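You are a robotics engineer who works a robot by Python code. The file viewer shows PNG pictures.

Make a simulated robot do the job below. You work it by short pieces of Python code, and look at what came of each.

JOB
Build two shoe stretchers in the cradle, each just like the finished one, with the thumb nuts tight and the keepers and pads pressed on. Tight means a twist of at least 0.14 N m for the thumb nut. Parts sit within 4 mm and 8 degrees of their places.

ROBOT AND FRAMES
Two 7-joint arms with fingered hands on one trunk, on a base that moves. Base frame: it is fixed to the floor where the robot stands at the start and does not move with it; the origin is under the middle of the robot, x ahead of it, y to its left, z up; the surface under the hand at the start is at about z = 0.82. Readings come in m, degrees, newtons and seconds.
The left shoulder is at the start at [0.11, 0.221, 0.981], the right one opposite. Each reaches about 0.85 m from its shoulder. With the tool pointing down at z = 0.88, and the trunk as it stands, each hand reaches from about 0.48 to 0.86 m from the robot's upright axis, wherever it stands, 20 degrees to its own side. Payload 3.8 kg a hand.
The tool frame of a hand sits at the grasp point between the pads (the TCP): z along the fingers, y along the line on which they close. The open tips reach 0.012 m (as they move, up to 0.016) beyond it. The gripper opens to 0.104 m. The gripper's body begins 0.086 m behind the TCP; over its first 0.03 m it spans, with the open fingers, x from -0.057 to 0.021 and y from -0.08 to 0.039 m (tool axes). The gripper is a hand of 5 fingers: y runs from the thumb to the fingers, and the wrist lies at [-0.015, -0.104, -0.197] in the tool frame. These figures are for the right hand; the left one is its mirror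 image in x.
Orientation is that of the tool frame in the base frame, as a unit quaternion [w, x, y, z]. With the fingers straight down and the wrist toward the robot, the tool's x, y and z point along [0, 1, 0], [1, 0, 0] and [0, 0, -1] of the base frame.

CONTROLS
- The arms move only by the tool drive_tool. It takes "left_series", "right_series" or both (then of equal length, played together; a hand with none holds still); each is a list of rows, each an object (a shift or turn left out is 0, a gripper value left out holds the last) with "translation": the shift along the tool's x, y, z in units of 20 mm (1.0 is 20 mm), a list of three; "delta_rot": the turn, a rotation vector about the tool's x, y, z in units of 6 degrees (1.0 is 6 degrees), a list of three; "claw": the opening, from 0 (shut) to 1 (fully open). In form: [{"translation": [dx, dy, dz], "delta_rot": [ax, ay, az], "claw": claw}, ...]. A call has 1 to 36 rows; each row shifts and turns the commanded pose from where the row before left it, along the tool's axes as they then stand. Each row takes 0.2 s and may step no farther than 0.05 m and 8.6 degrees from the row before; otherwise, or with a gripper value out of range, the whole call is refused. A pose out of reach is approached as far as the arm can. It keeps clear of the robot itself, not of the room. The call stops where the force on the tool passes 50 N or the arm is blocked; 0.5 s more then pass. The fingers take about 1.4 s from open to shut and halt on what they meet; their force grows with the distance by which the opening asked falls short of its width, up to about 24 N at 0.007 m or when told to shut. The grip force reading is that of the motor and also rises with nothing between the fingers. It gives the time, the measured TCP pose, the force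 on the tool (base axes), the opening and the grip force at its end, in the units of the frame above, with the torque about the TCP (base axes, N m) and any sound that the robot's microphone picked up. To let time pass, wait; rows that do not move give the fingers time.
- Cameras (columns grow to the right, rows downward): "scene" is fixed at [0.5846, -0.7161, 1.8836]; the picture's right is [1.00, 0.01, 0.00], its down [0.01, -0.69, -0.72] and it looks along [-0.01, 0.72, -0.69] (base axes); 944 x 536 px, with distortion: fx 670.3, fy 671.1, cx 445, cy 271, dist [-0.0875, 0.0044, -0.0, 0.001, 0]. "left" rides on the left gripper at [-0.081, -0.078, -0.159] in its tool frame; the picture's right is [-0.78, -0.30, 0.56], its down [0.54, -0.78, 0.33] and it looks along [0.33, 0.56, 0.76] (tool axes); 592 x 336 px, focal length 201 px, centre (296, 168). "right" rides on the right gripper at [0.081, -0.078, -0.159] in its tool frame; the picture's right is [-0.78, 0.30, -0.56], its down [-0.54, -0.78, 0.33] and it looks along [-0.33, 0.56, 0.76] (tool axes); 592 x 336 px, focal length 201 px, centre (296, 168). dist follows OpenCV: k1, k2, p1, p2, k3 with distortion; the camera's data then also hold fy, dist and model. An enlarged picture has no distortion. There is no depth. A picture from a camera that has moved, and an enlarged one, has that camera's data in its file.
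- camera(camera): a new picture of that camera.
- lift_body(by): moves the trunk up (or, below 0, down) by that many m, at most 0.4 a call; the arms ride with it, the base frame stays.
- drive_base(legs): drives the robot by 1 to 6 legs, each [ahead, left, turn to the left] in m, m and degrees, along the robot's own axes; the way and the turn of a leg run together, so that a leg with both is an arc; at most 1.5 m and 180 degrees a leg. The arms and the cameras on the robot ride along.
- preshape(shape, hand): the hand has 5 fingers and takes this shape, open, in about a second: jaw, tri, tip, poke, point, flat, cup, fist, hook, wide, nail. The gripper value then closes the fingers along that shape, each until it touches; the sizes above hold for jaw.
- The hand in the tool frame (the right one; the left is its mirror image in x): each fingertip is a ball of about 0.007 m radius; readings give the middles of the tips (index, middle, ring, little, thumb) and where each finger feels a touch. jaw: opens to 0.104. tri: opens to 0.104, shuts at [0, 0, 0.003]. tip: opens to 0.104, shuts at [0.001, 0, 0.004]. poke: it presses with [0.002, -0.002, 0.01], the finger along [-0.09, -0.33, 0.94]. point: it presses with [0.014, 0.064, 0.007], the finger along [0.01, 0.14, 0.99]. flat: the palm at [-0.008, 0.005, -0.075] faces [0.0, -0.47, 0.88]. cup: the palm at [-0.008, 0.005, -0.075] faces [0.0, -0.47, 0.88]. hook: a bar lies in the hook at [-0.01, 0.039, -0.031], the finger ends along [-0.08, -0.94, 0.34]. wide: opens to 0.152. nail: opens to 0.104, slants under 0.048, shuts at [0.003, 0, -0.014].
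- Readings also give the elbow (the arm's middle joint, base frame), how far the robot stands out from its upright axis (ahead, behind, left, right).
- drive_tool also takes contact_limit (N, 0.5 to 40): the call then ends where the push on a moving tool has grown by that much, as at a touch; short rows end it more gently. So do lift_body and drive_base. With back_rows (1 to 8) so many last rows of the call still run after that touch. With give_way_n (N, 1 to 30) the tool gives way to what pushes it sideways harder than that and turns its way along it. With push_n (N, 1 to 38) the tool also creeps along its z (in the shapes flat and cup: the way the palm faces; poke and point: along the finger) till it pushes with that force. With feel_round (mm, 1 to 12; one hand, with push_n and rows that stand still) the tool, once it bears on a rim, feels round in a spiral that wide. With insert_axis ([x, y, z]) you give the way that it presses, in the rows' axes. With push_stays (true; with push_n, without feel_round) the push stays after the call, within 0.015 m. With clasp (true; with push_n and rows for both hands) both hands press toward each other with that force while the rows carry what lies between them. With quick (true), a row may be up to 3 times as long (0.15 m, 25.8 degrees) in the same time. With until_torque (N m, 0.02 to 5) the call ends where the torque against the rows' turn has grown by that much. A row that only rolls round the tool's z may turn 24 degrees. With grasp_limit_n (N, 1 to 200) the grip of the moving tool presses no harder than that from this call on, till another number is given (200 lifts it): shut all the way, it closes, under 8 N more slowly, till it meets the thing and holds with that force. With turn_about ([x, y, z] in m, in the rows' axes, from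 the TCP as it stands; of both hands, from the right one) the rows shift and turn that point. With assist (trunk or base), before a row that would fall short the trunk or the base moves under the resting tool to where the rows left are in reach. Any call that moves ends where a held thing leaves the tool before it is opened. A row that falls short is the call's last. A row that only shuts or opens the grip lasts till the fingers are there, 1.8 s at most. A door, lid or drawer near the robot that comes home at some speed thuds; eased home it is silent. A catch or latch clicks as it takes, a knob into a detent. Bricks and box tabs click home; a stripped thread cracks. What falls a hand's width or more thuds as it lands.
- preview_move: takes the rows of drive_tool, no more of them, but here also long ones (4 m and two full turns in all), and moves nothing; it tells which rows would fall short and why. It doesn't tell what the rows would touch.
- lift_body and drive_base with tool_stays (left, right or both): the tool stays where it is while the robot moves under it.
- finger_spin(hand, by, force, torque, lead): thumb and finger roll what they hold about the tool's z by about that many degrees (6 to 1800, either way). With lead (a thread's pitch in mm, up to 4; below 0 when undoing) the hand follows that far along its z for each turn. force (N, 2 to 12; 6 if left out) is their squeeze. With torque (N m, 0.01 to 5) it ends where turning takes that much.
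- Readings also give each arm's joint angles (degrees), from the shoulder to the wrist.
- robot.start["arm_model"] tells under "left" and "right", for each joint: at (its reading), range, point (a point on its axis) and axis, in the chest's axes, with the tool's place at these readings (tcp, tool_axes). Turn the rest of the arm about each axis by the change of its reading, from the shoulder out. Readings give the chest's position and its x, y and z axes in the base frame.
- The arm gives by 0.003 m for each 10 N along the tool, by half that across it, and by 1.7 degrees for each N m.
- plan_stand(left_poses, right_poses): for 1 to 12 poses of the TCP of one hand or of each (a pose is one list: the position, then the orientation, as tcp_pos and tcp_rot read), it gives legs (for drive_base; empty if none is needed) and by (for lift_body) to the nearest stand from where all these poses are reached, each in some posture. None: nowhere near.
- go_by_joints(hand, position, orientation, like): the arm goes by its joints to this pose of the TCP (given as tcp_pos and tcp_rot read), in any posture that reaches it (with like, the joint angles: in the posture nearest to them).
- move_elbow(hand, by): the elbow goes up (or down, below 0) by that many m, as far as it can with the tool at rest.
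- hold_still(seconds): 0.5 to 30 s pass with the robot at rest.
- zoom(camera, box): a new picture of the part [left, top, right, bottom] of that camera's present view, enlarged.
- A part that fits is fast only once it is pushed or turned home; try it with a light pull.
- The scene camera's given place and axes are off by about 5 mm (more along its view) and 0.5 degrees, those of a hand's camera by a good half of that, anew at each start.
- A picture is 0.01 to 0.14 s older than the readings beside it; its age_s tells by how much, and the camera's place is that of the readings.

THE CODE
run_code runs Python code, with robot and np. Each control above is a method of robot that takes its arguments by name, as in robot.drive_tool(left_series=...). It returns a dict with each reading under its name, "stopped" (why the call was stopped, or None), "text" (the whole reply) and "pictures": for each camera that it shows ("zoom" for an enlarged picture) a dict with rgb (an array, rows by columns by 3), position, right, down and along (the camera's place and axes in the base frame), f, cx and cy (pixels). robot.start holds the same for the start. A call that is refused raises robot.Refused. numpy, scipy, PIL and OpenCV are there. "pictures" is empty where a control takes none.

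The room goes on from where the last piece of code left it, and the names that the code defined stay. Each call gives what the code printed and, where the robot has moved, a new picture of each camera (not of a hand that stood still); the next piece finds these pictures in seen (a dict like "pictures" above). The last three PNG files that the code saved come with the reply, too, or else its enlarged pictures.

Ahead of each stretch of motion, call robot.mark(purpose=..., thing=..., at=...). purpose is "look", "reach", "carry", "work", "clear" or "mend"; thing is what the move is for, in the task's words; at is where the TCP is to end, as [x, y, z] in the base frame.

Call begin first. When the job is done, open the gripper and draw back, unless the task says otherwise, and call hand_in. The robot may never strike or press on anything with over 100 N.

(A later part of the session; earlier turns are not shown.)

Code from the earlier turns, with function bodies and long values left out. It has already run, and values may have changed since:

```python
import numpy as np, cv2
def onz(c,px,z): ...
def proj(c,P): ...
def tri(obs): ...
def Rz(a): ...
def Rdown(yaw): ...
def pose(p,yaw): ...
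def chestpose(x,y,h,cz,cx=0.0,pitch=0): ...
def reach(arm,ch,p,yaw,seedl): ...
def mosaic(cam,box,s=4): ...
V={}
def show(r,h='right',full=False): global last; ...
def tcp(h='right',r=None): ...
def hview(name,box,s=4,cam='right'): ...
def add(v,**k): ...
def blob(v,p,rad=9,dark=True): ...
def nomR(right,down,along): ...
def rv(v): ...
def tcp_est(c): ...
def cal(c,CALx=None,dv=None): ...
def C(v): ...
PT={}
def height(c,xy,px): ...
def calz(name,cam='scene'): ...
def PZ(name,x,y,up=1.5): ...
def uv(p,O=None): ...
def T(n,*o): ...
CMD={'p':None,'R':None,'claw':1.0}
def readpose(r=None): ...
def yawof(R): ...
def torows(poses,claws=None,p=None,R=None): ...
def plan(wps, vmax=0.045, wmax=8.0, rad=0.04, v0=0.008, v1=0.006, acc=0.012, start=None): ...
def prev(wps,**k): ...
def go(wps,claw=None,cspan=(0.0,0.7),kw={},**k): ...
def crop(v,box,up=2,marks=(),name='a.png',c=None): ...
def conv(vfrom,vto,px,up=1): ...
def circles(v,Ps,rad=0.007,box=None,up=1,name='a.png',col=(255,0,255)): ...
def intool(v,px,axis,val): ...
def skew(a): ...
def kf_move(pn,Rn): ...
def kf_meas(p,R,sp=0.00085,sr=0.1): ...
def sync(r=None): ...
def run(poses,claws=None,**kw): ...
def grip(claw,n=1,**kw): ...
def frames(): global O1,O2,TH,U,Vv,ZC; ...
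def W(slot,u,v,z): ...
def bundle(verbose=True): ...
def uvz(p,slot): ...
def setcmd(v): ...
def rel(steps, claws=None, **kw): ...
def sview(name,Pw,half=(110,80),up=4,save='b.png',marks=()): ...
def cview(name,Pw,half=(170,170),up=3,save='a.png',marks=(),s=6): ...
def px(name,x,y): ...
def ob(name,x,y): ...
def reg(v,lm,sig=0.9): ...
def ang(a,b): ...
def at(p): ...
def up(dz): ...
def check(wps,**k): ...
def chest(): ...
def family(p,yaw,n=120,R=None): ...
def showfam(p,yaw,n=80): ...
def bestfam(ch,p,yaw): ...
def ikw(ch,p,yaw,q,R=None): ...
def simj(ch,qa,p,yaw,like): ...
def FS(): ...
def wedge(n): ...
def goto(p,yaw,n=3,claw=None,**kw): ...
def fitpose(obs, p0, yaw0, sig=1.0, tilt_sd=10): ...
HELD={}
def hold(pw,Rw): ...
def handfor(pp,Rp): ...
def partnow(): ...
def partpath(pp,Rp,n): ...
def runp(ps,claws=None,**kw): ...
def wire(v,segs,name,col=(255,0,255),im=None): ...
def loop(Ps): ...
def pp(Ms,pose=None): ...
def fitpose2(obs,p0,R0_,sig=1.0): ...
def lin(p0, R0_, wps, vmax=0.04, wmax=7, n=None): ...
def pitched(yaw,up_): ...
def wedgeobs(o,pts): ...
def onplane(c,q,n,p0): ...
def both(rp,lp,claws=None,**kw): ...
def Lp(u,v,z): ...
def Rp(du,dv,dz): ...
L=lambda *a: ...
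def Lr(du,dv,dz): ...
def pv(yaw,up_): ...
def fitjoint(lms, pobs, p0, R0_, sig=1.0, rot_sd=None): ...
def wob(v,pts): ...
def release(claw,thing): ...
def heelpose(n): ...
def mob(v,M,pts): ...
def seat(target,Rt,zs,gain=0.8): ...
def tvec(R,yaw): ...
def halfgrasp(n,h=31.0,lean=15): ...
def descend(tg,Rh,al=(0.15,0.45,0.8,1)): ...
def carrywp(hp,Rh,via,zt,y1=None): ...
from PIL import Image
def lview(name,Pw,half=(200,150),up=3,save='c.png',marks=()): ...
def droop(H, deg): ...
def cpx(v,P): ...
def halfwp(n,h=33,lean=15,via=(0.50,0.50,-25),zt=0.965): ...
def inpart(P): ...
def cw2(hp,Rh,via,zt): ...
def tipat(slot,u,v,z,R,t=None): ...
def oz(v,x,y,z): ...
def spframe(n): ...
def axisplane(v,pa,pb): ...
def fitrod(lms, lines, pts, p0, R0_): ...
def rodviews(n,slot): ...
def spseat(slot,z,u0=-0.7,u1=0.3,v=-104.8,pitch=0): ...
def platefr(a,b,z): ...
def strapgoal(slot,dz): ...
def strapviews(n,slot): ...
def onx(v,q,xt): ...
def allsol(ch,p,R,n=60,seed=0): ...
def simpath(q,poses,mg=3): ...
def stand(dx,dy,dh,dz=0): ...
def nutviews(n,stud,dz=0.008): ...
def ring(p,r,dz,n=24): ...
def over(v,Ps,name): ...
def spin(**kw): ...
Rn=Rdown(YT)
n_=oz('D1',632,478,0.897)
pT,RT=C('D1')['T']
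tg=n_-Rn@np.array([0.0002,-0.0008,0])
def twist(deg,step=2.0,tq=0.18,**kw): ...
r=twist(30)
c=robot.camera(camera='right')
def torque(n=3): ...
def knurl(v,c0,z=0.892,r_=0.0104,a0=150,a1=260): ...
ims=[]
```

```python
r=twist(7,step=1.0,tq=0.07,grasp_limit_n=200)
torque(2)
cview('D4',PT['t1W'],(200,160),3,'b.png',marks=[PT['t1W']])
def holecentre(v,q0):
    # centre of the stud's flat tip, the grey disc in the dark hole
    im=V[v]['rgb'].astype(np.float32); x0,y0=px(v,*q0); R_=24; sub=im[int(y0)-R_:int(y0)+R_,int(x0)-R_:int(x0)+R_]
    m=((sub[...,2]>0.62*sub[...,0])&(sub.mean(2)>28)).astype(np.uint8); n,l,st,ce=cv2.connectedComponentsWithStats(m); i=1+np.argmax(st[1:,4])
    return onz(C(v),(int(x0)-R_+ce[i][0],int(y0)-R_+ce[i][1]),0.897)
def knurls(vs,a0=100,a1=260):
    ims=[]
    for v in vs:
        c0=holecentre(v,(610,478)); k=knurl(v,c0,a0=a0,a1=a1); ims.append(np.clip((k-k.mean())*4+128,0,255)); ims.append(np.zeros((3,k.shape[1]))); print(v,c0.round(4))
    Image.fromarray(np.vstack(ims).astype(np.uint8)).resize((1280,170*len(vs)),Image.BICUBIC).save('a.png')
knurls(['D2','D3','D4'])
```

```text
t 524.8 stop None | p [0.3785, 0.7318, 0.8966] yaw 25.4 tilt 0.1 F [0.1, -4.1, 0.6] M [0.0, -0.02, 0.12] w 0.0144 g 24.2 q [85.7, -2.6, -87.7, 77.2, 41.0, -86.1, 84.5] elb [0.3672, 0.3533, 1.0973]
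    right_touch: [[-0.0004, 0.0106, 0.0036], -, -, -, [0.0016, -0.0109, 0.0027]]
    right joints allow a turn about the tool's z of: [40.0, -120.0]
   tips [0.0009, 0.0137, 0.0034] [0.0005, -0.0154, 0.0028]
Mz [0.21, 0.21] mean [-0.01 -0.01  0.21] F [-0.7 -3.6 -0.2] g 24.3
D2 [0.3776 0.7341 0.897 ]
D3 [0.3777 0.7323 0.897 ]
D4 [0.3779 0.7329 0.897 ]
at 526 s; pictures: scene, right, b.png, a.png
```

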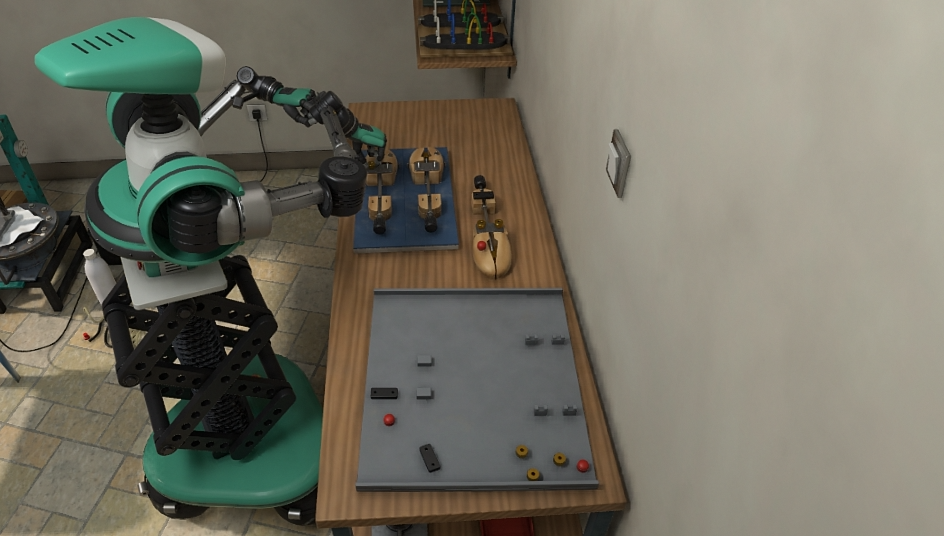

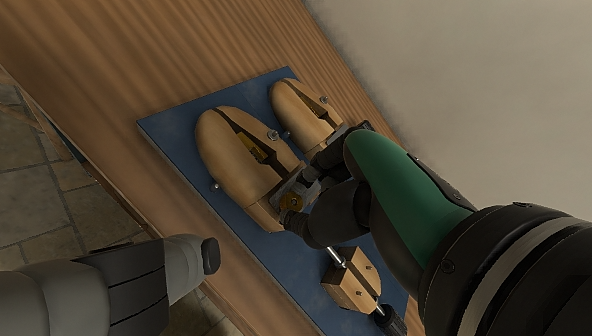

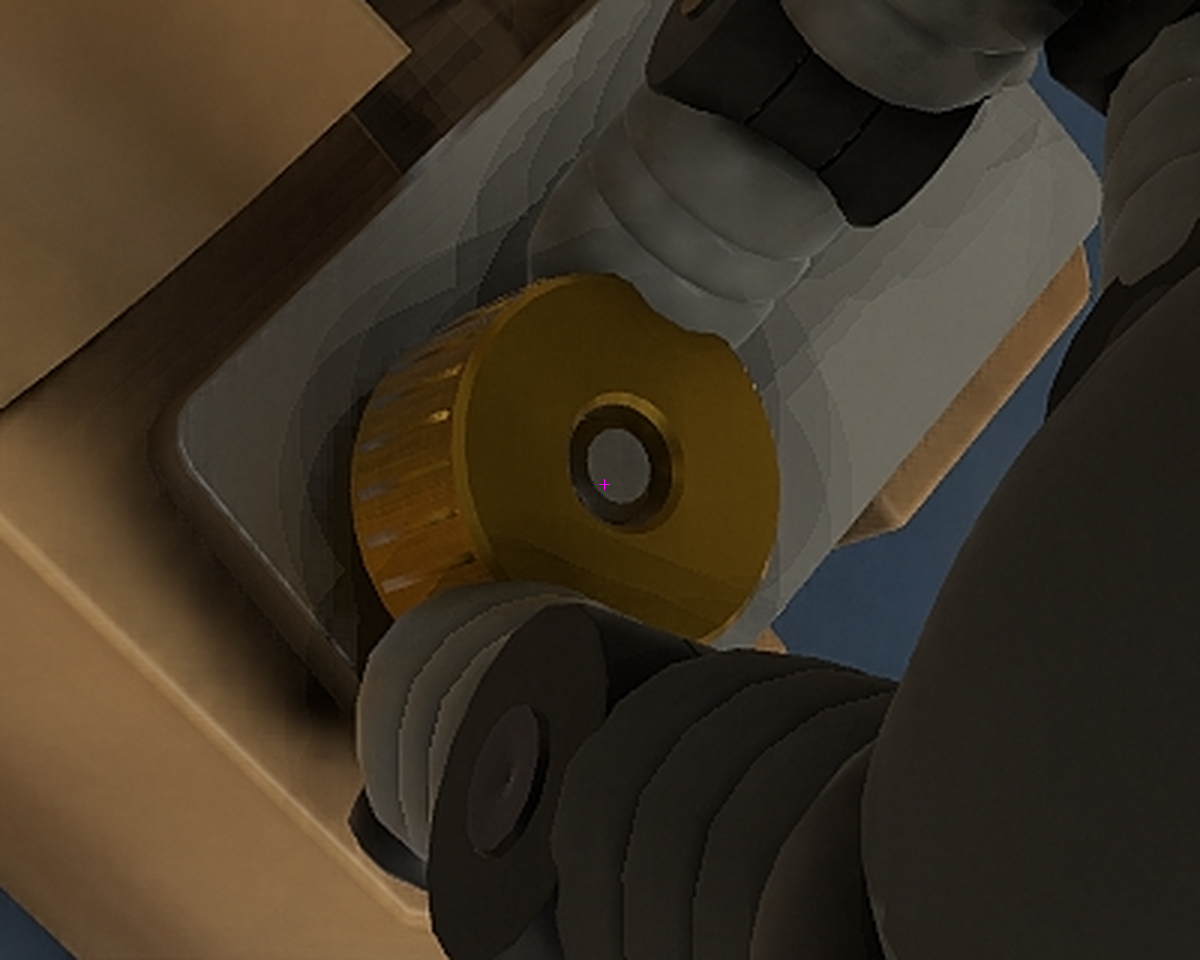

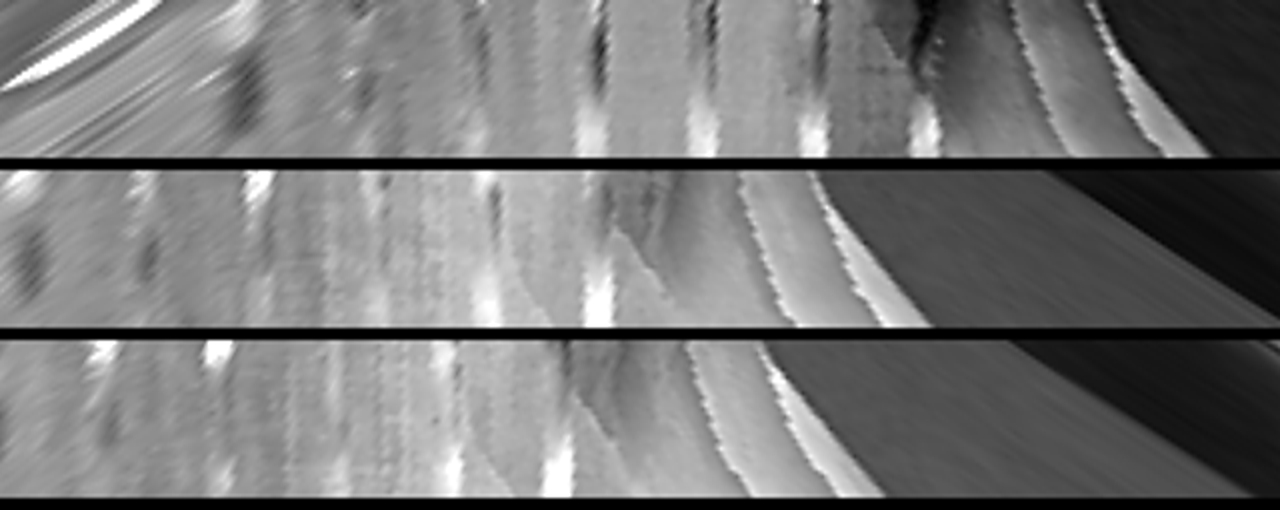

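```python
r=twist(4,step=1.0,tq=0.07)
torque(3)
cview('D5',PT['t1W'],(200,160),3,'b.png',marks=[PT['t1W']])
knurls(['D3','D4','D5'])
```

```text
t 527.0 stop None | p [0.3784, 0.7317, 0.8967] yaw 21.3 tilt 0.3 F [-0.8, -2.8, 0.5] M [0.02, -0.02, 0.22] w 0.0143 g 24.1 q [85.5, -3.9, -87.3, 75.8, 40.8, -88.4, 87.4] elb [0.3617, 0.3567, 1.097]
    right_touch: [[0.0006, 0.0095, 0.0037], -, -, -, [0.0016, -0.0102, 0.0014]]
    right joints allow a turn about the tool's z of: [40.0, -130.0]
   tips [0.0009, 0.0137, 0.0034] [-0.0001, -0.0145, 0.0021]
Mz [0.19, 0.19, 0.2] mean [ 0.02  -0.023  0.193] F [-0.3 -2.1 -0.1] g 23.8
D3 [0.3777 0.7323 0.897 ]
D4 [0.3779 0.7329 0.897 ]
D5 [0.3776 0.7317 0.897 ]
at 528 s; pictures: scene, right, b.png, a.png
```

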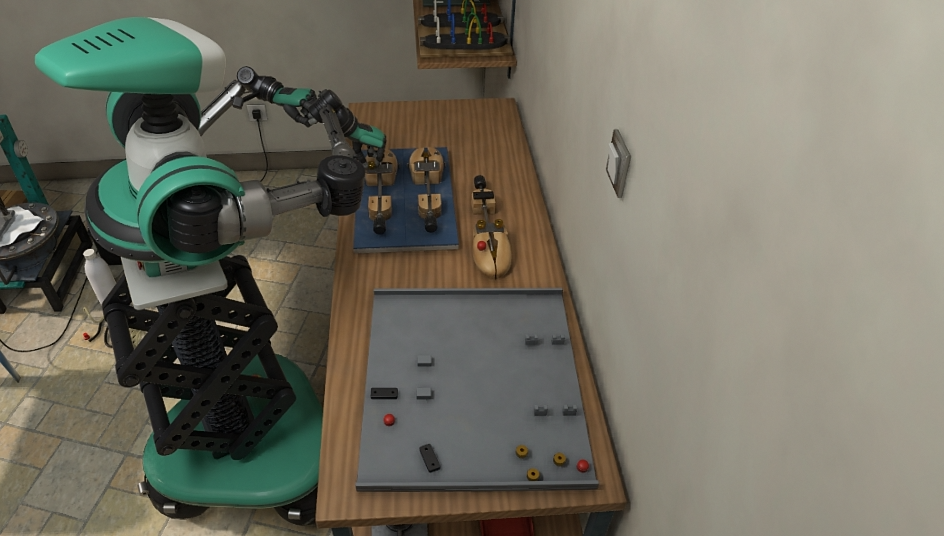

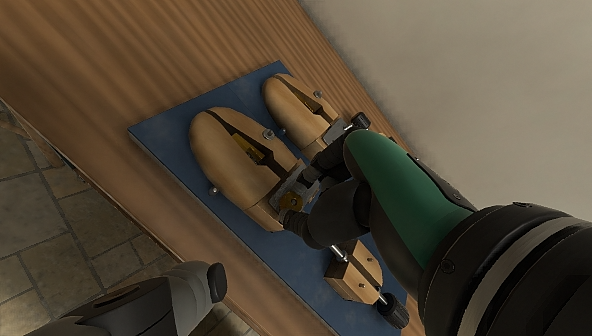

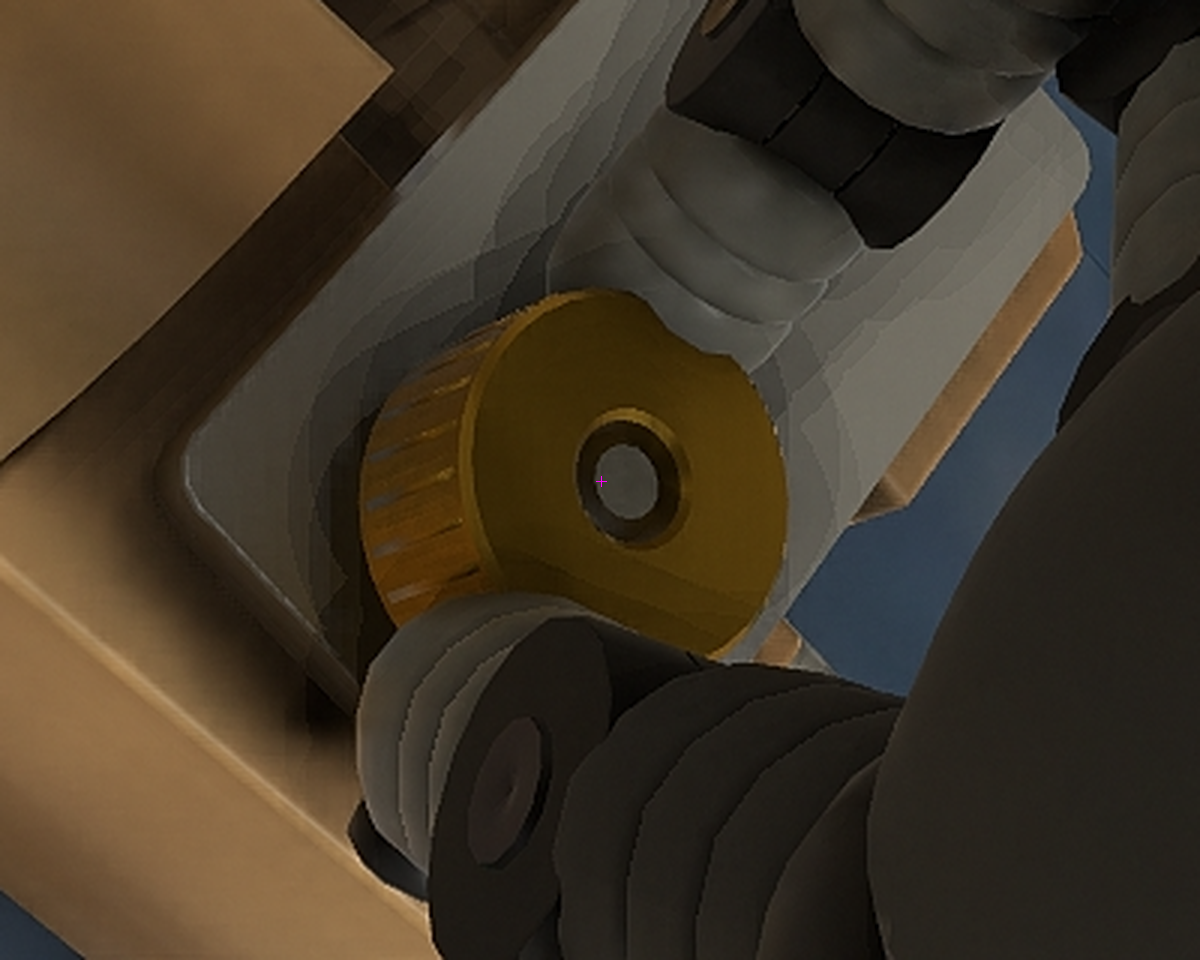

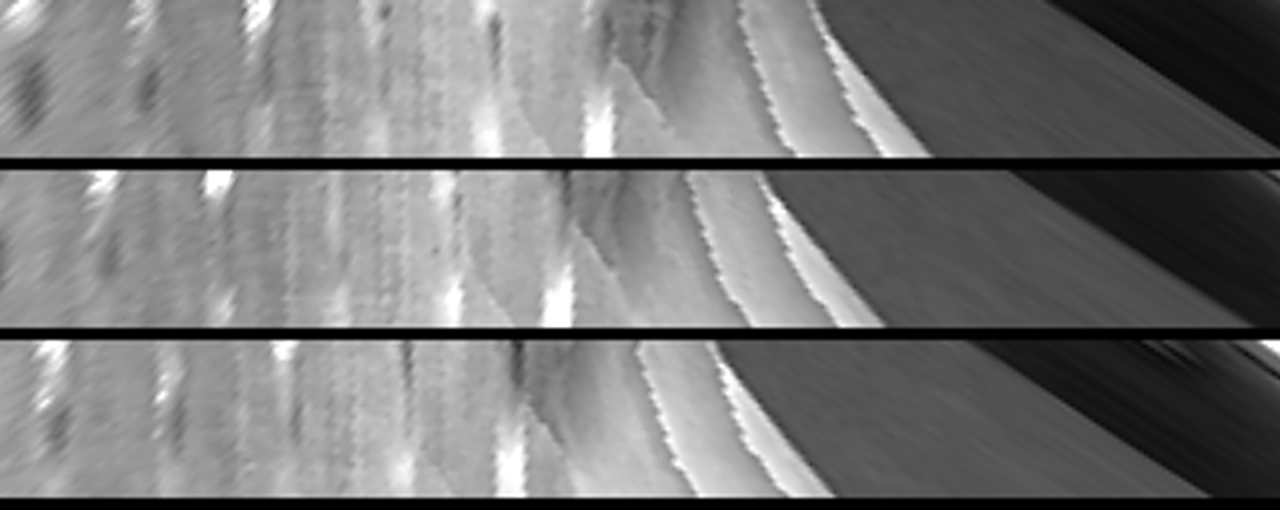

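```python
ok=release(0.30,'first thumb nut')
YN=15; Rn=Rdown(YN); tN=PT['n2'].copy(); tN[2]=0.8435; y0=CMD['yaw']
wp=[(CMD['p']+[0,0,0.05],y0),(np.array([0.53,0.5,0.96]),25),(np.array([0.66,0.15,0.93]),18),(np.r_[tN[:2],0.90],YN),(np.r_[tN[:2],0.855],YN)]
if ok and check(wp):
    robot.mark(purpose='reach',thing='second thumb nut',at=at(tN))
    r=go(wp,claw=0.33); print(r['right_fingertips'])
    cview('E1',PT['n2'],(200,160),3,'a.png',marks=[PT['n2']]); sview('E1s',W(1,40,-30,0.87),(400,230),1.6,'b.png')
```

```text
t 530.0 stop None | p [0.3791, 0.7331, 0.8964] yaw 21.1 tilt 0.3 F [-0.4, -0.6, 0.5] M [-0.01, 0.01, -0.02] w 0.0331 g 0.0 q [85.5, -4.2, -87.3, 75.4, 40.7, -88.5, 87.6] elb [0.3621, 0.3622, 1.1006]
    left_mean force: [0.05, -0.09, 0.0]
    right_mean force: [-0.03, -0.79, -0.5]
    right joints allow a turn about the tool's z of: [40.0, -130.0]
t 535.4 stop None | p [0.7102, -0.0778, 0.8544] yaw 15.0 tilt 0.3 F [0.4, -0.1, -0.2] M [-0.02, 0.0, 0.0] w 0.0349 g 0.0 q [71.6, 90.7, -85.7, 58.8, 121.4, -37.8, -31.5] elb [0.3032, -0.0655, 1.147]
    right joints allow a turn about the tool's z of: [10.0, -30.0]
    read-cmd mm [-5.6  0.6 -0.6] deg [ 0.04 -0.32 -0.05]
[[0.0014, 0.0248, 0.0043], [-0.0085, -0.0044, -0.0467], [-0.0248, -0.0087, -0.0548], [-0.0365, -0.0093, -0.0625], [0.0002, -0.0251, 0.0035]]
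at 535 s; pictures: scene, right, a.png, b.png
```

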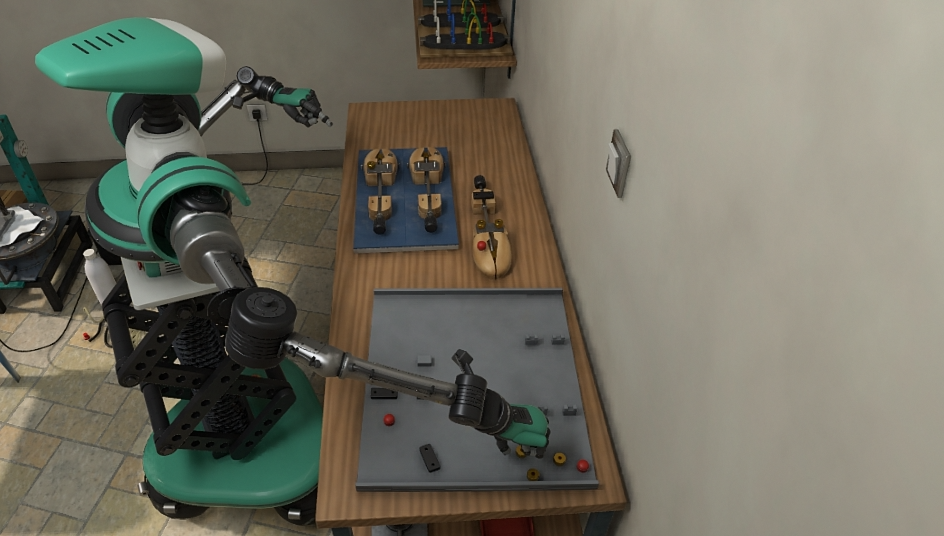

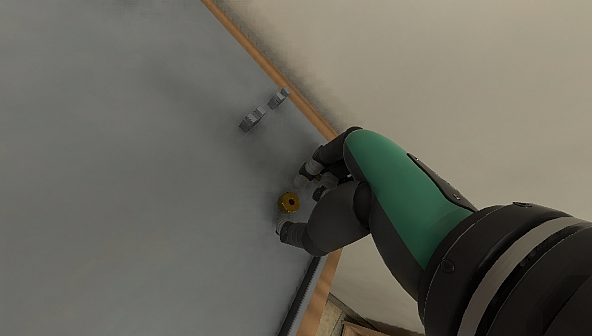

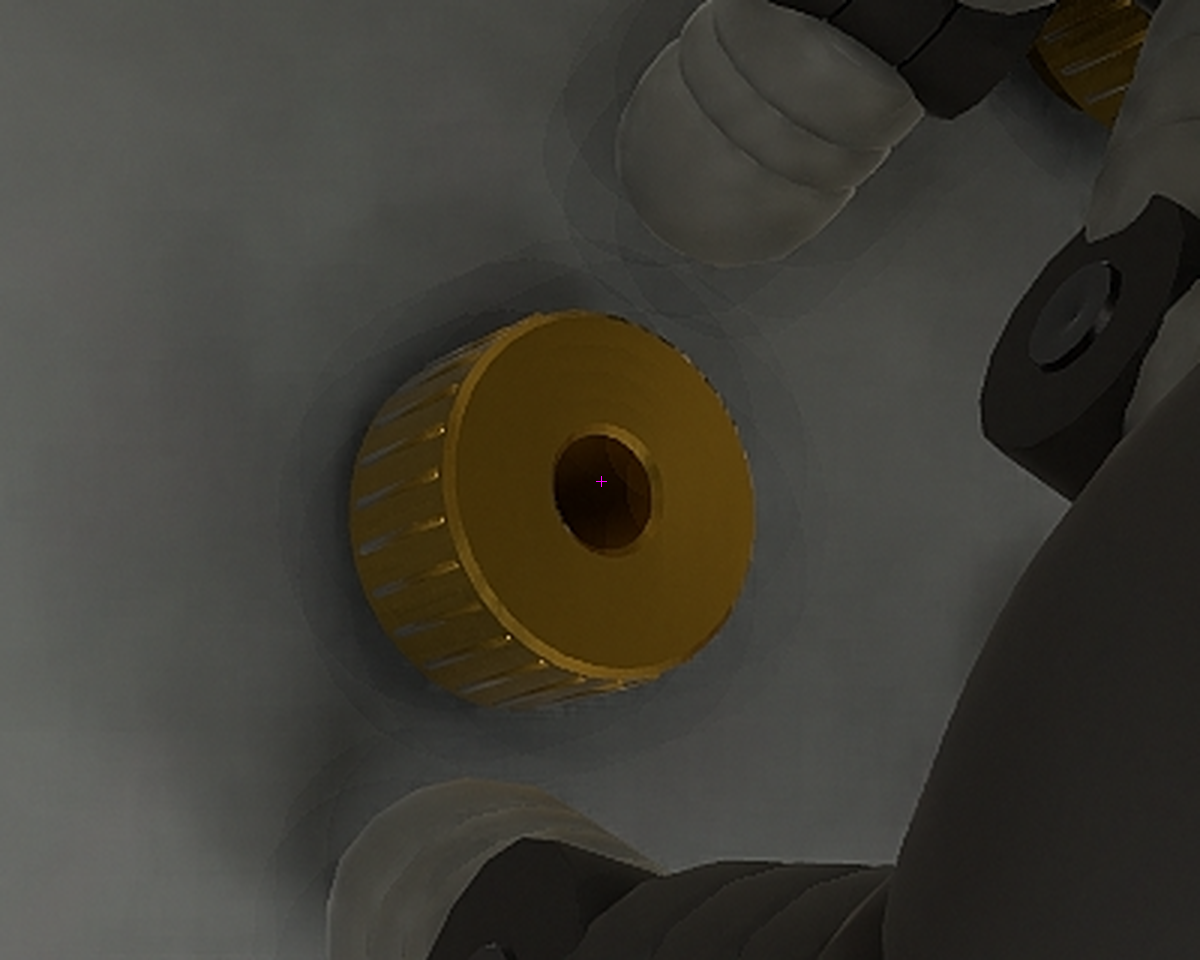

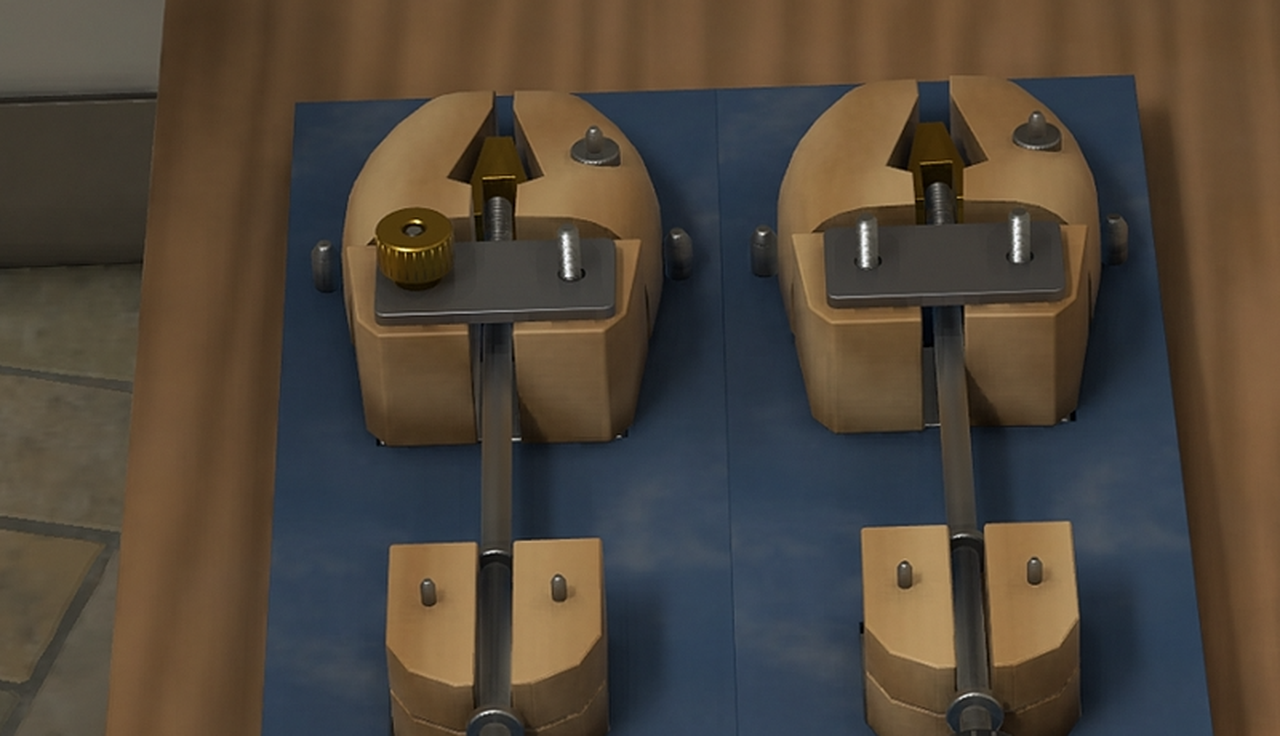

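```python
def nutpick(v,q,thing,yaw):
    setcmd(v); n_=oz(v,*q,0.8439); Rn=Rdown(yaw); tg=n_-Rn@np.array([0.0005,-0.0004,0]); tg[2]=0.8437; print('nut',n_.round(4),'shift',((tg-CMD['p'])*1000).round(1))
    r=runp(descend(tg,Rn,al=(0.3,0.65,1)))
    if r['stopped'] or 'right_touch' in r: return False
    r=grip(0,2,grasp_limit_n=8); cview(v+'g',n_,(200,160),3,'a.png',marks=[n_]); return True
sview('E2s',PT['t1E'],(100,80),5,'b.png',marks=[PT['t1E']]); lview('E2l',PT['t1E'],(130,100),4.5,'c.png',marks=[PT['t1E'],PT['t2W'],PT['t2E']])
print(nutpick('E1',(608,490),'second thumb nut',YN))
```

```text
nut [ 0.7157 -0.079   0.8439] shift [  5.3  -1.6 -10.5]
t 536.4 stop None | p [0.7174, -0.0807, 0.843] yaw 15.0 tilt 0.4 F [-0.2, 0.4, -0.5] M [0.01, -0.02, -0.02] w 0.0349 g 0.1 q [70.8, 88.0, -85.9, 54.6, 123.7, -38.2, -34.0] elb [0.3136, -0.058, 1.1405]
    right joints allow a turn about the tool's z of: [10.0, -20.0]
    read-cmd mm [ 1.2 -1.3 -0.7] deg [ 0.12  0.34 -0.05]
t 537.9 stop None | p [0.7174, -0.0806, 0.8429] yaw 15.0 tilt 0.2 F [0.9, 0.2, -0.1] M [0.02, 0.01, -0.02] w 0.0195 g 6.9 q [70.8, 88.0, -85.9, 54.7, 123.7, -38.2, -34.0] elb [0.3136, -0.058, 1.1405]
    left_mean force: [-0.01, -0.01, -0.08]
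    right_mean force: [-0.02, 0.19, 0.19]
    right_touch: [[-0.0005, 0.0103, 0.0039], -, -, -, [0.0003, -0.0103, 0.0022]]
    right joints allow a turn about the tool's z of: [10.0, -20.0]
    tips [0.0011, 0.0155, 0.0035] [0.0002, -0.016, 0.0021]
True
at 538 s; pictures: scene, right, b.png, c.png, a.png
```

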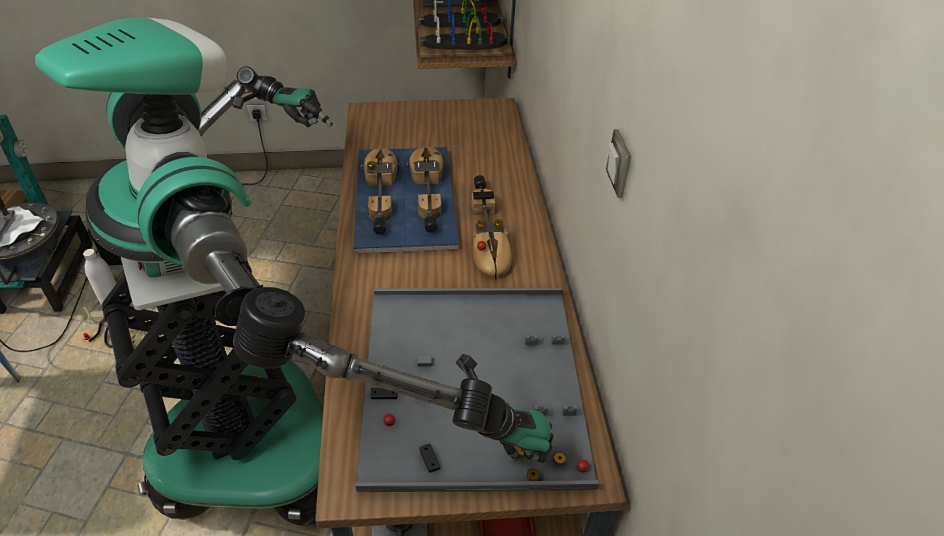

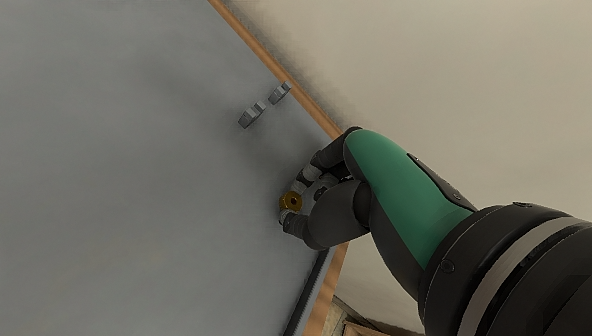

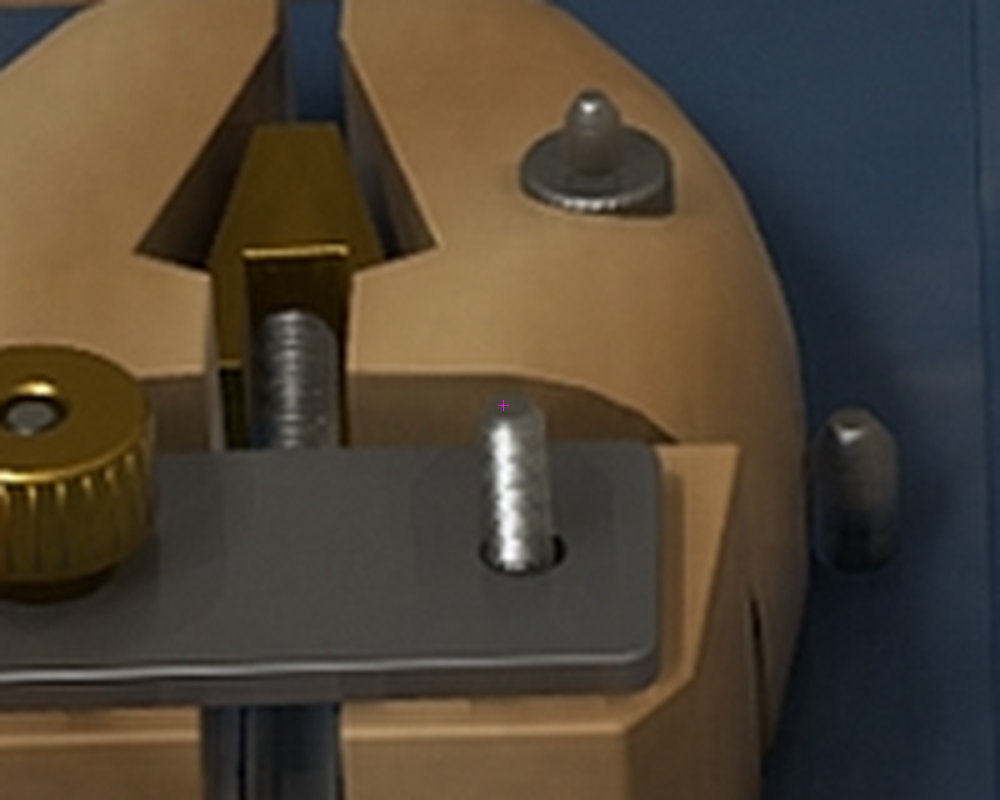

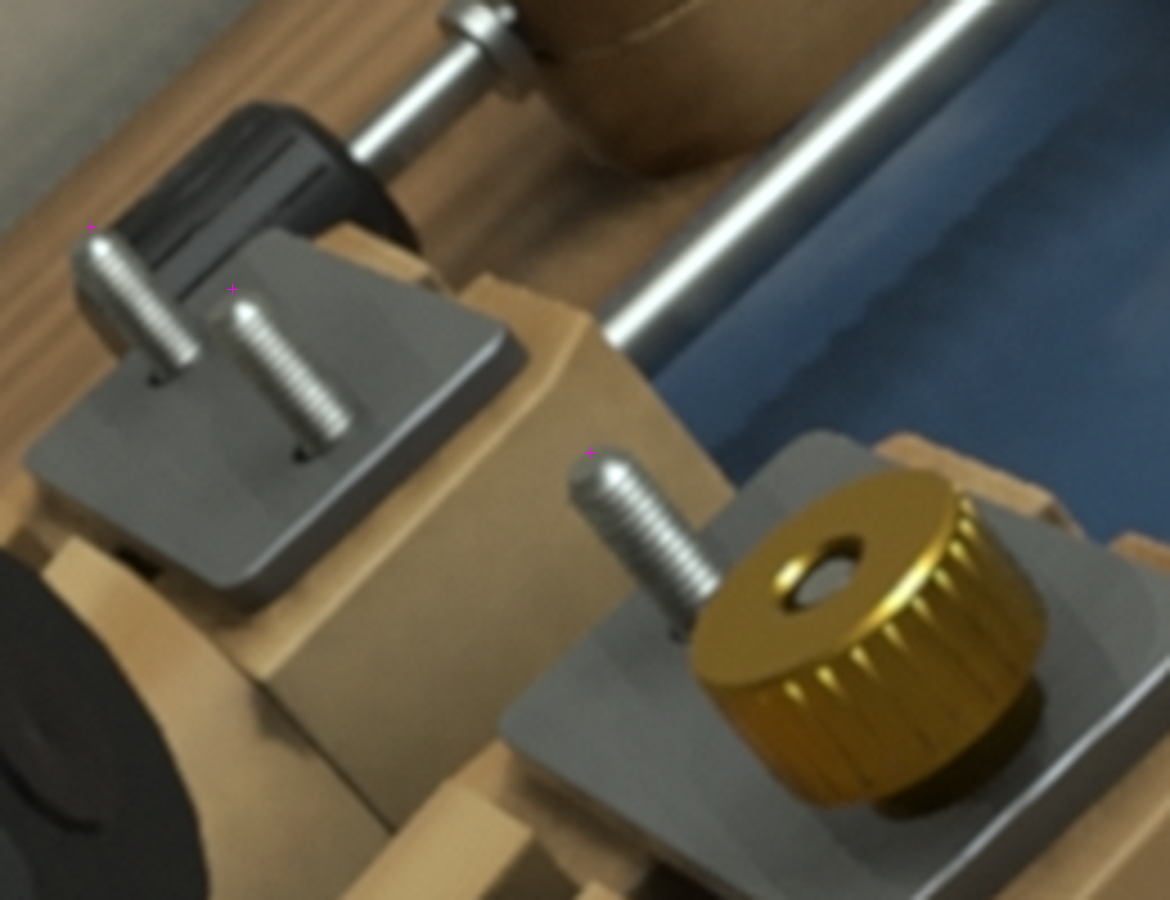

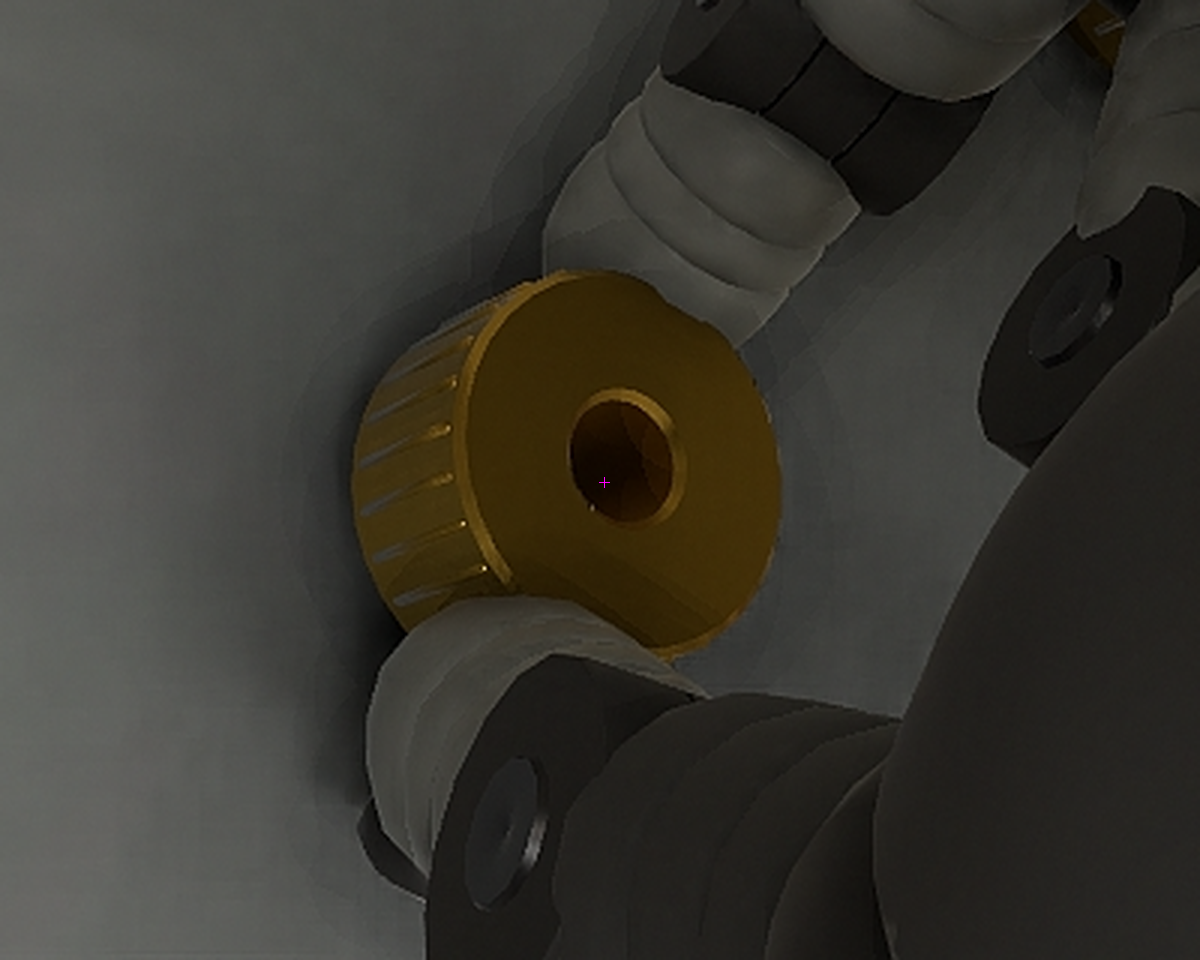

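```python
reg('E2l',[('t2W',px('E2l',229,309)),('t2E',px('E2l',90,249))])
for k,qs,ql in [('t1E',(513,407),(590,468)),('t1W',(33,413),(826,579))]:
    P,res=tri([ob('E2s',*qs),ob('E2l',*ql)]); print(k,uvz(P,1),res,uvz(oz('E2s',*qs,0.897),1),uvz(oz('E2l',*ql,0.897),1))
PT['t1E']=W(1,21.3,0.2,0.897); PT['t1W']=W(1,-20.8,0.6,0.897)
def nutcarry(v,q,stud,yaw,thing,via):
    setcmd(v); n_=oz(v,*q,0.8439); pT,RT=C(v)['T']; HELD['t']=RT.T@(n_-pT); Rh=Rdown(yaw); HELD['R']=Rh.T; print('in tool',(HELD['t']*1000).round(1))
    hp=PT[stud]+[0,0,0.023]-Rh@HELD['t']
    wp=[(CMD['p']+[0,0,0.06],CMD['yaw'])]+[(np.array(x[:3]),x[3]) for x in via]+[(np.r_[hp[:2],0.95],yaw),(hp,yaw)]
    if not check(wp,vmax=0.04): return None
    robot.mark(purpose='carry',thing=thing,at=at(hp)); r=go(wp,vmax=0.04); print(r['right_fingertips']); return r
r=nutcarry('E1g',(628,457),'t1E',78,'second thumb nut',[(0.62,0.25,0.94,40),(0.47,0.6,0.955,72)])
if r: nutviews('E3','t1E')
```

```text
reg E2l [ 0.2 -0.8  0.7] [-0.03 -0.09 -0.08] res [ 0.2 -0.1 -0.1 -0.7]
t1E [21.4 -0.2 57. ] [0.1, 0.1] [21.5 -0.1 57.1] [21.  -0.2 57.1]
t1W [-20.6   0.5  57.5] [0.3, 0.3] [-20.6   1.5  57.1] [-20.4   0.2  57.1]
in tool [ 0.7  0.8 -0.1]
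t 543.8 stop None | p [0.4214, 0.7361, 0.9182] yaw 77.6 tilt 0.1 F [0.5, 1.1, -0.4] M [0.02, -0.01, -0.01] w 0.0171 g 4.0 q [85.3, 9.4, -80.4, 74.5, 65.8, -58.2, 17.7] elb [0.4011, 0.304, 1.1009]
    right_touch: [[-0.0003, 0.0099, 0.0037], -, -, -, [0.0013, -0.0103, 0.0029]]
    right joints allow a turn about the tool's z of: [90.0, -60.0]
    read-cmd mm [ 1.3  1.3 -1.7] deg [ 0.11 -0.01 -0.4 ]
[[-0.0002, 0.0141, 0.0038], [-0.0078, -0.0032, -0.0561], [-0.0248, -0.0057, -0.0639], [-0.0369, -0.0059, -0.0691], [0.0, -0.0156, 0.0028]]
at 544 s; pictures: scene, right, a.png, b.png, c.png
```

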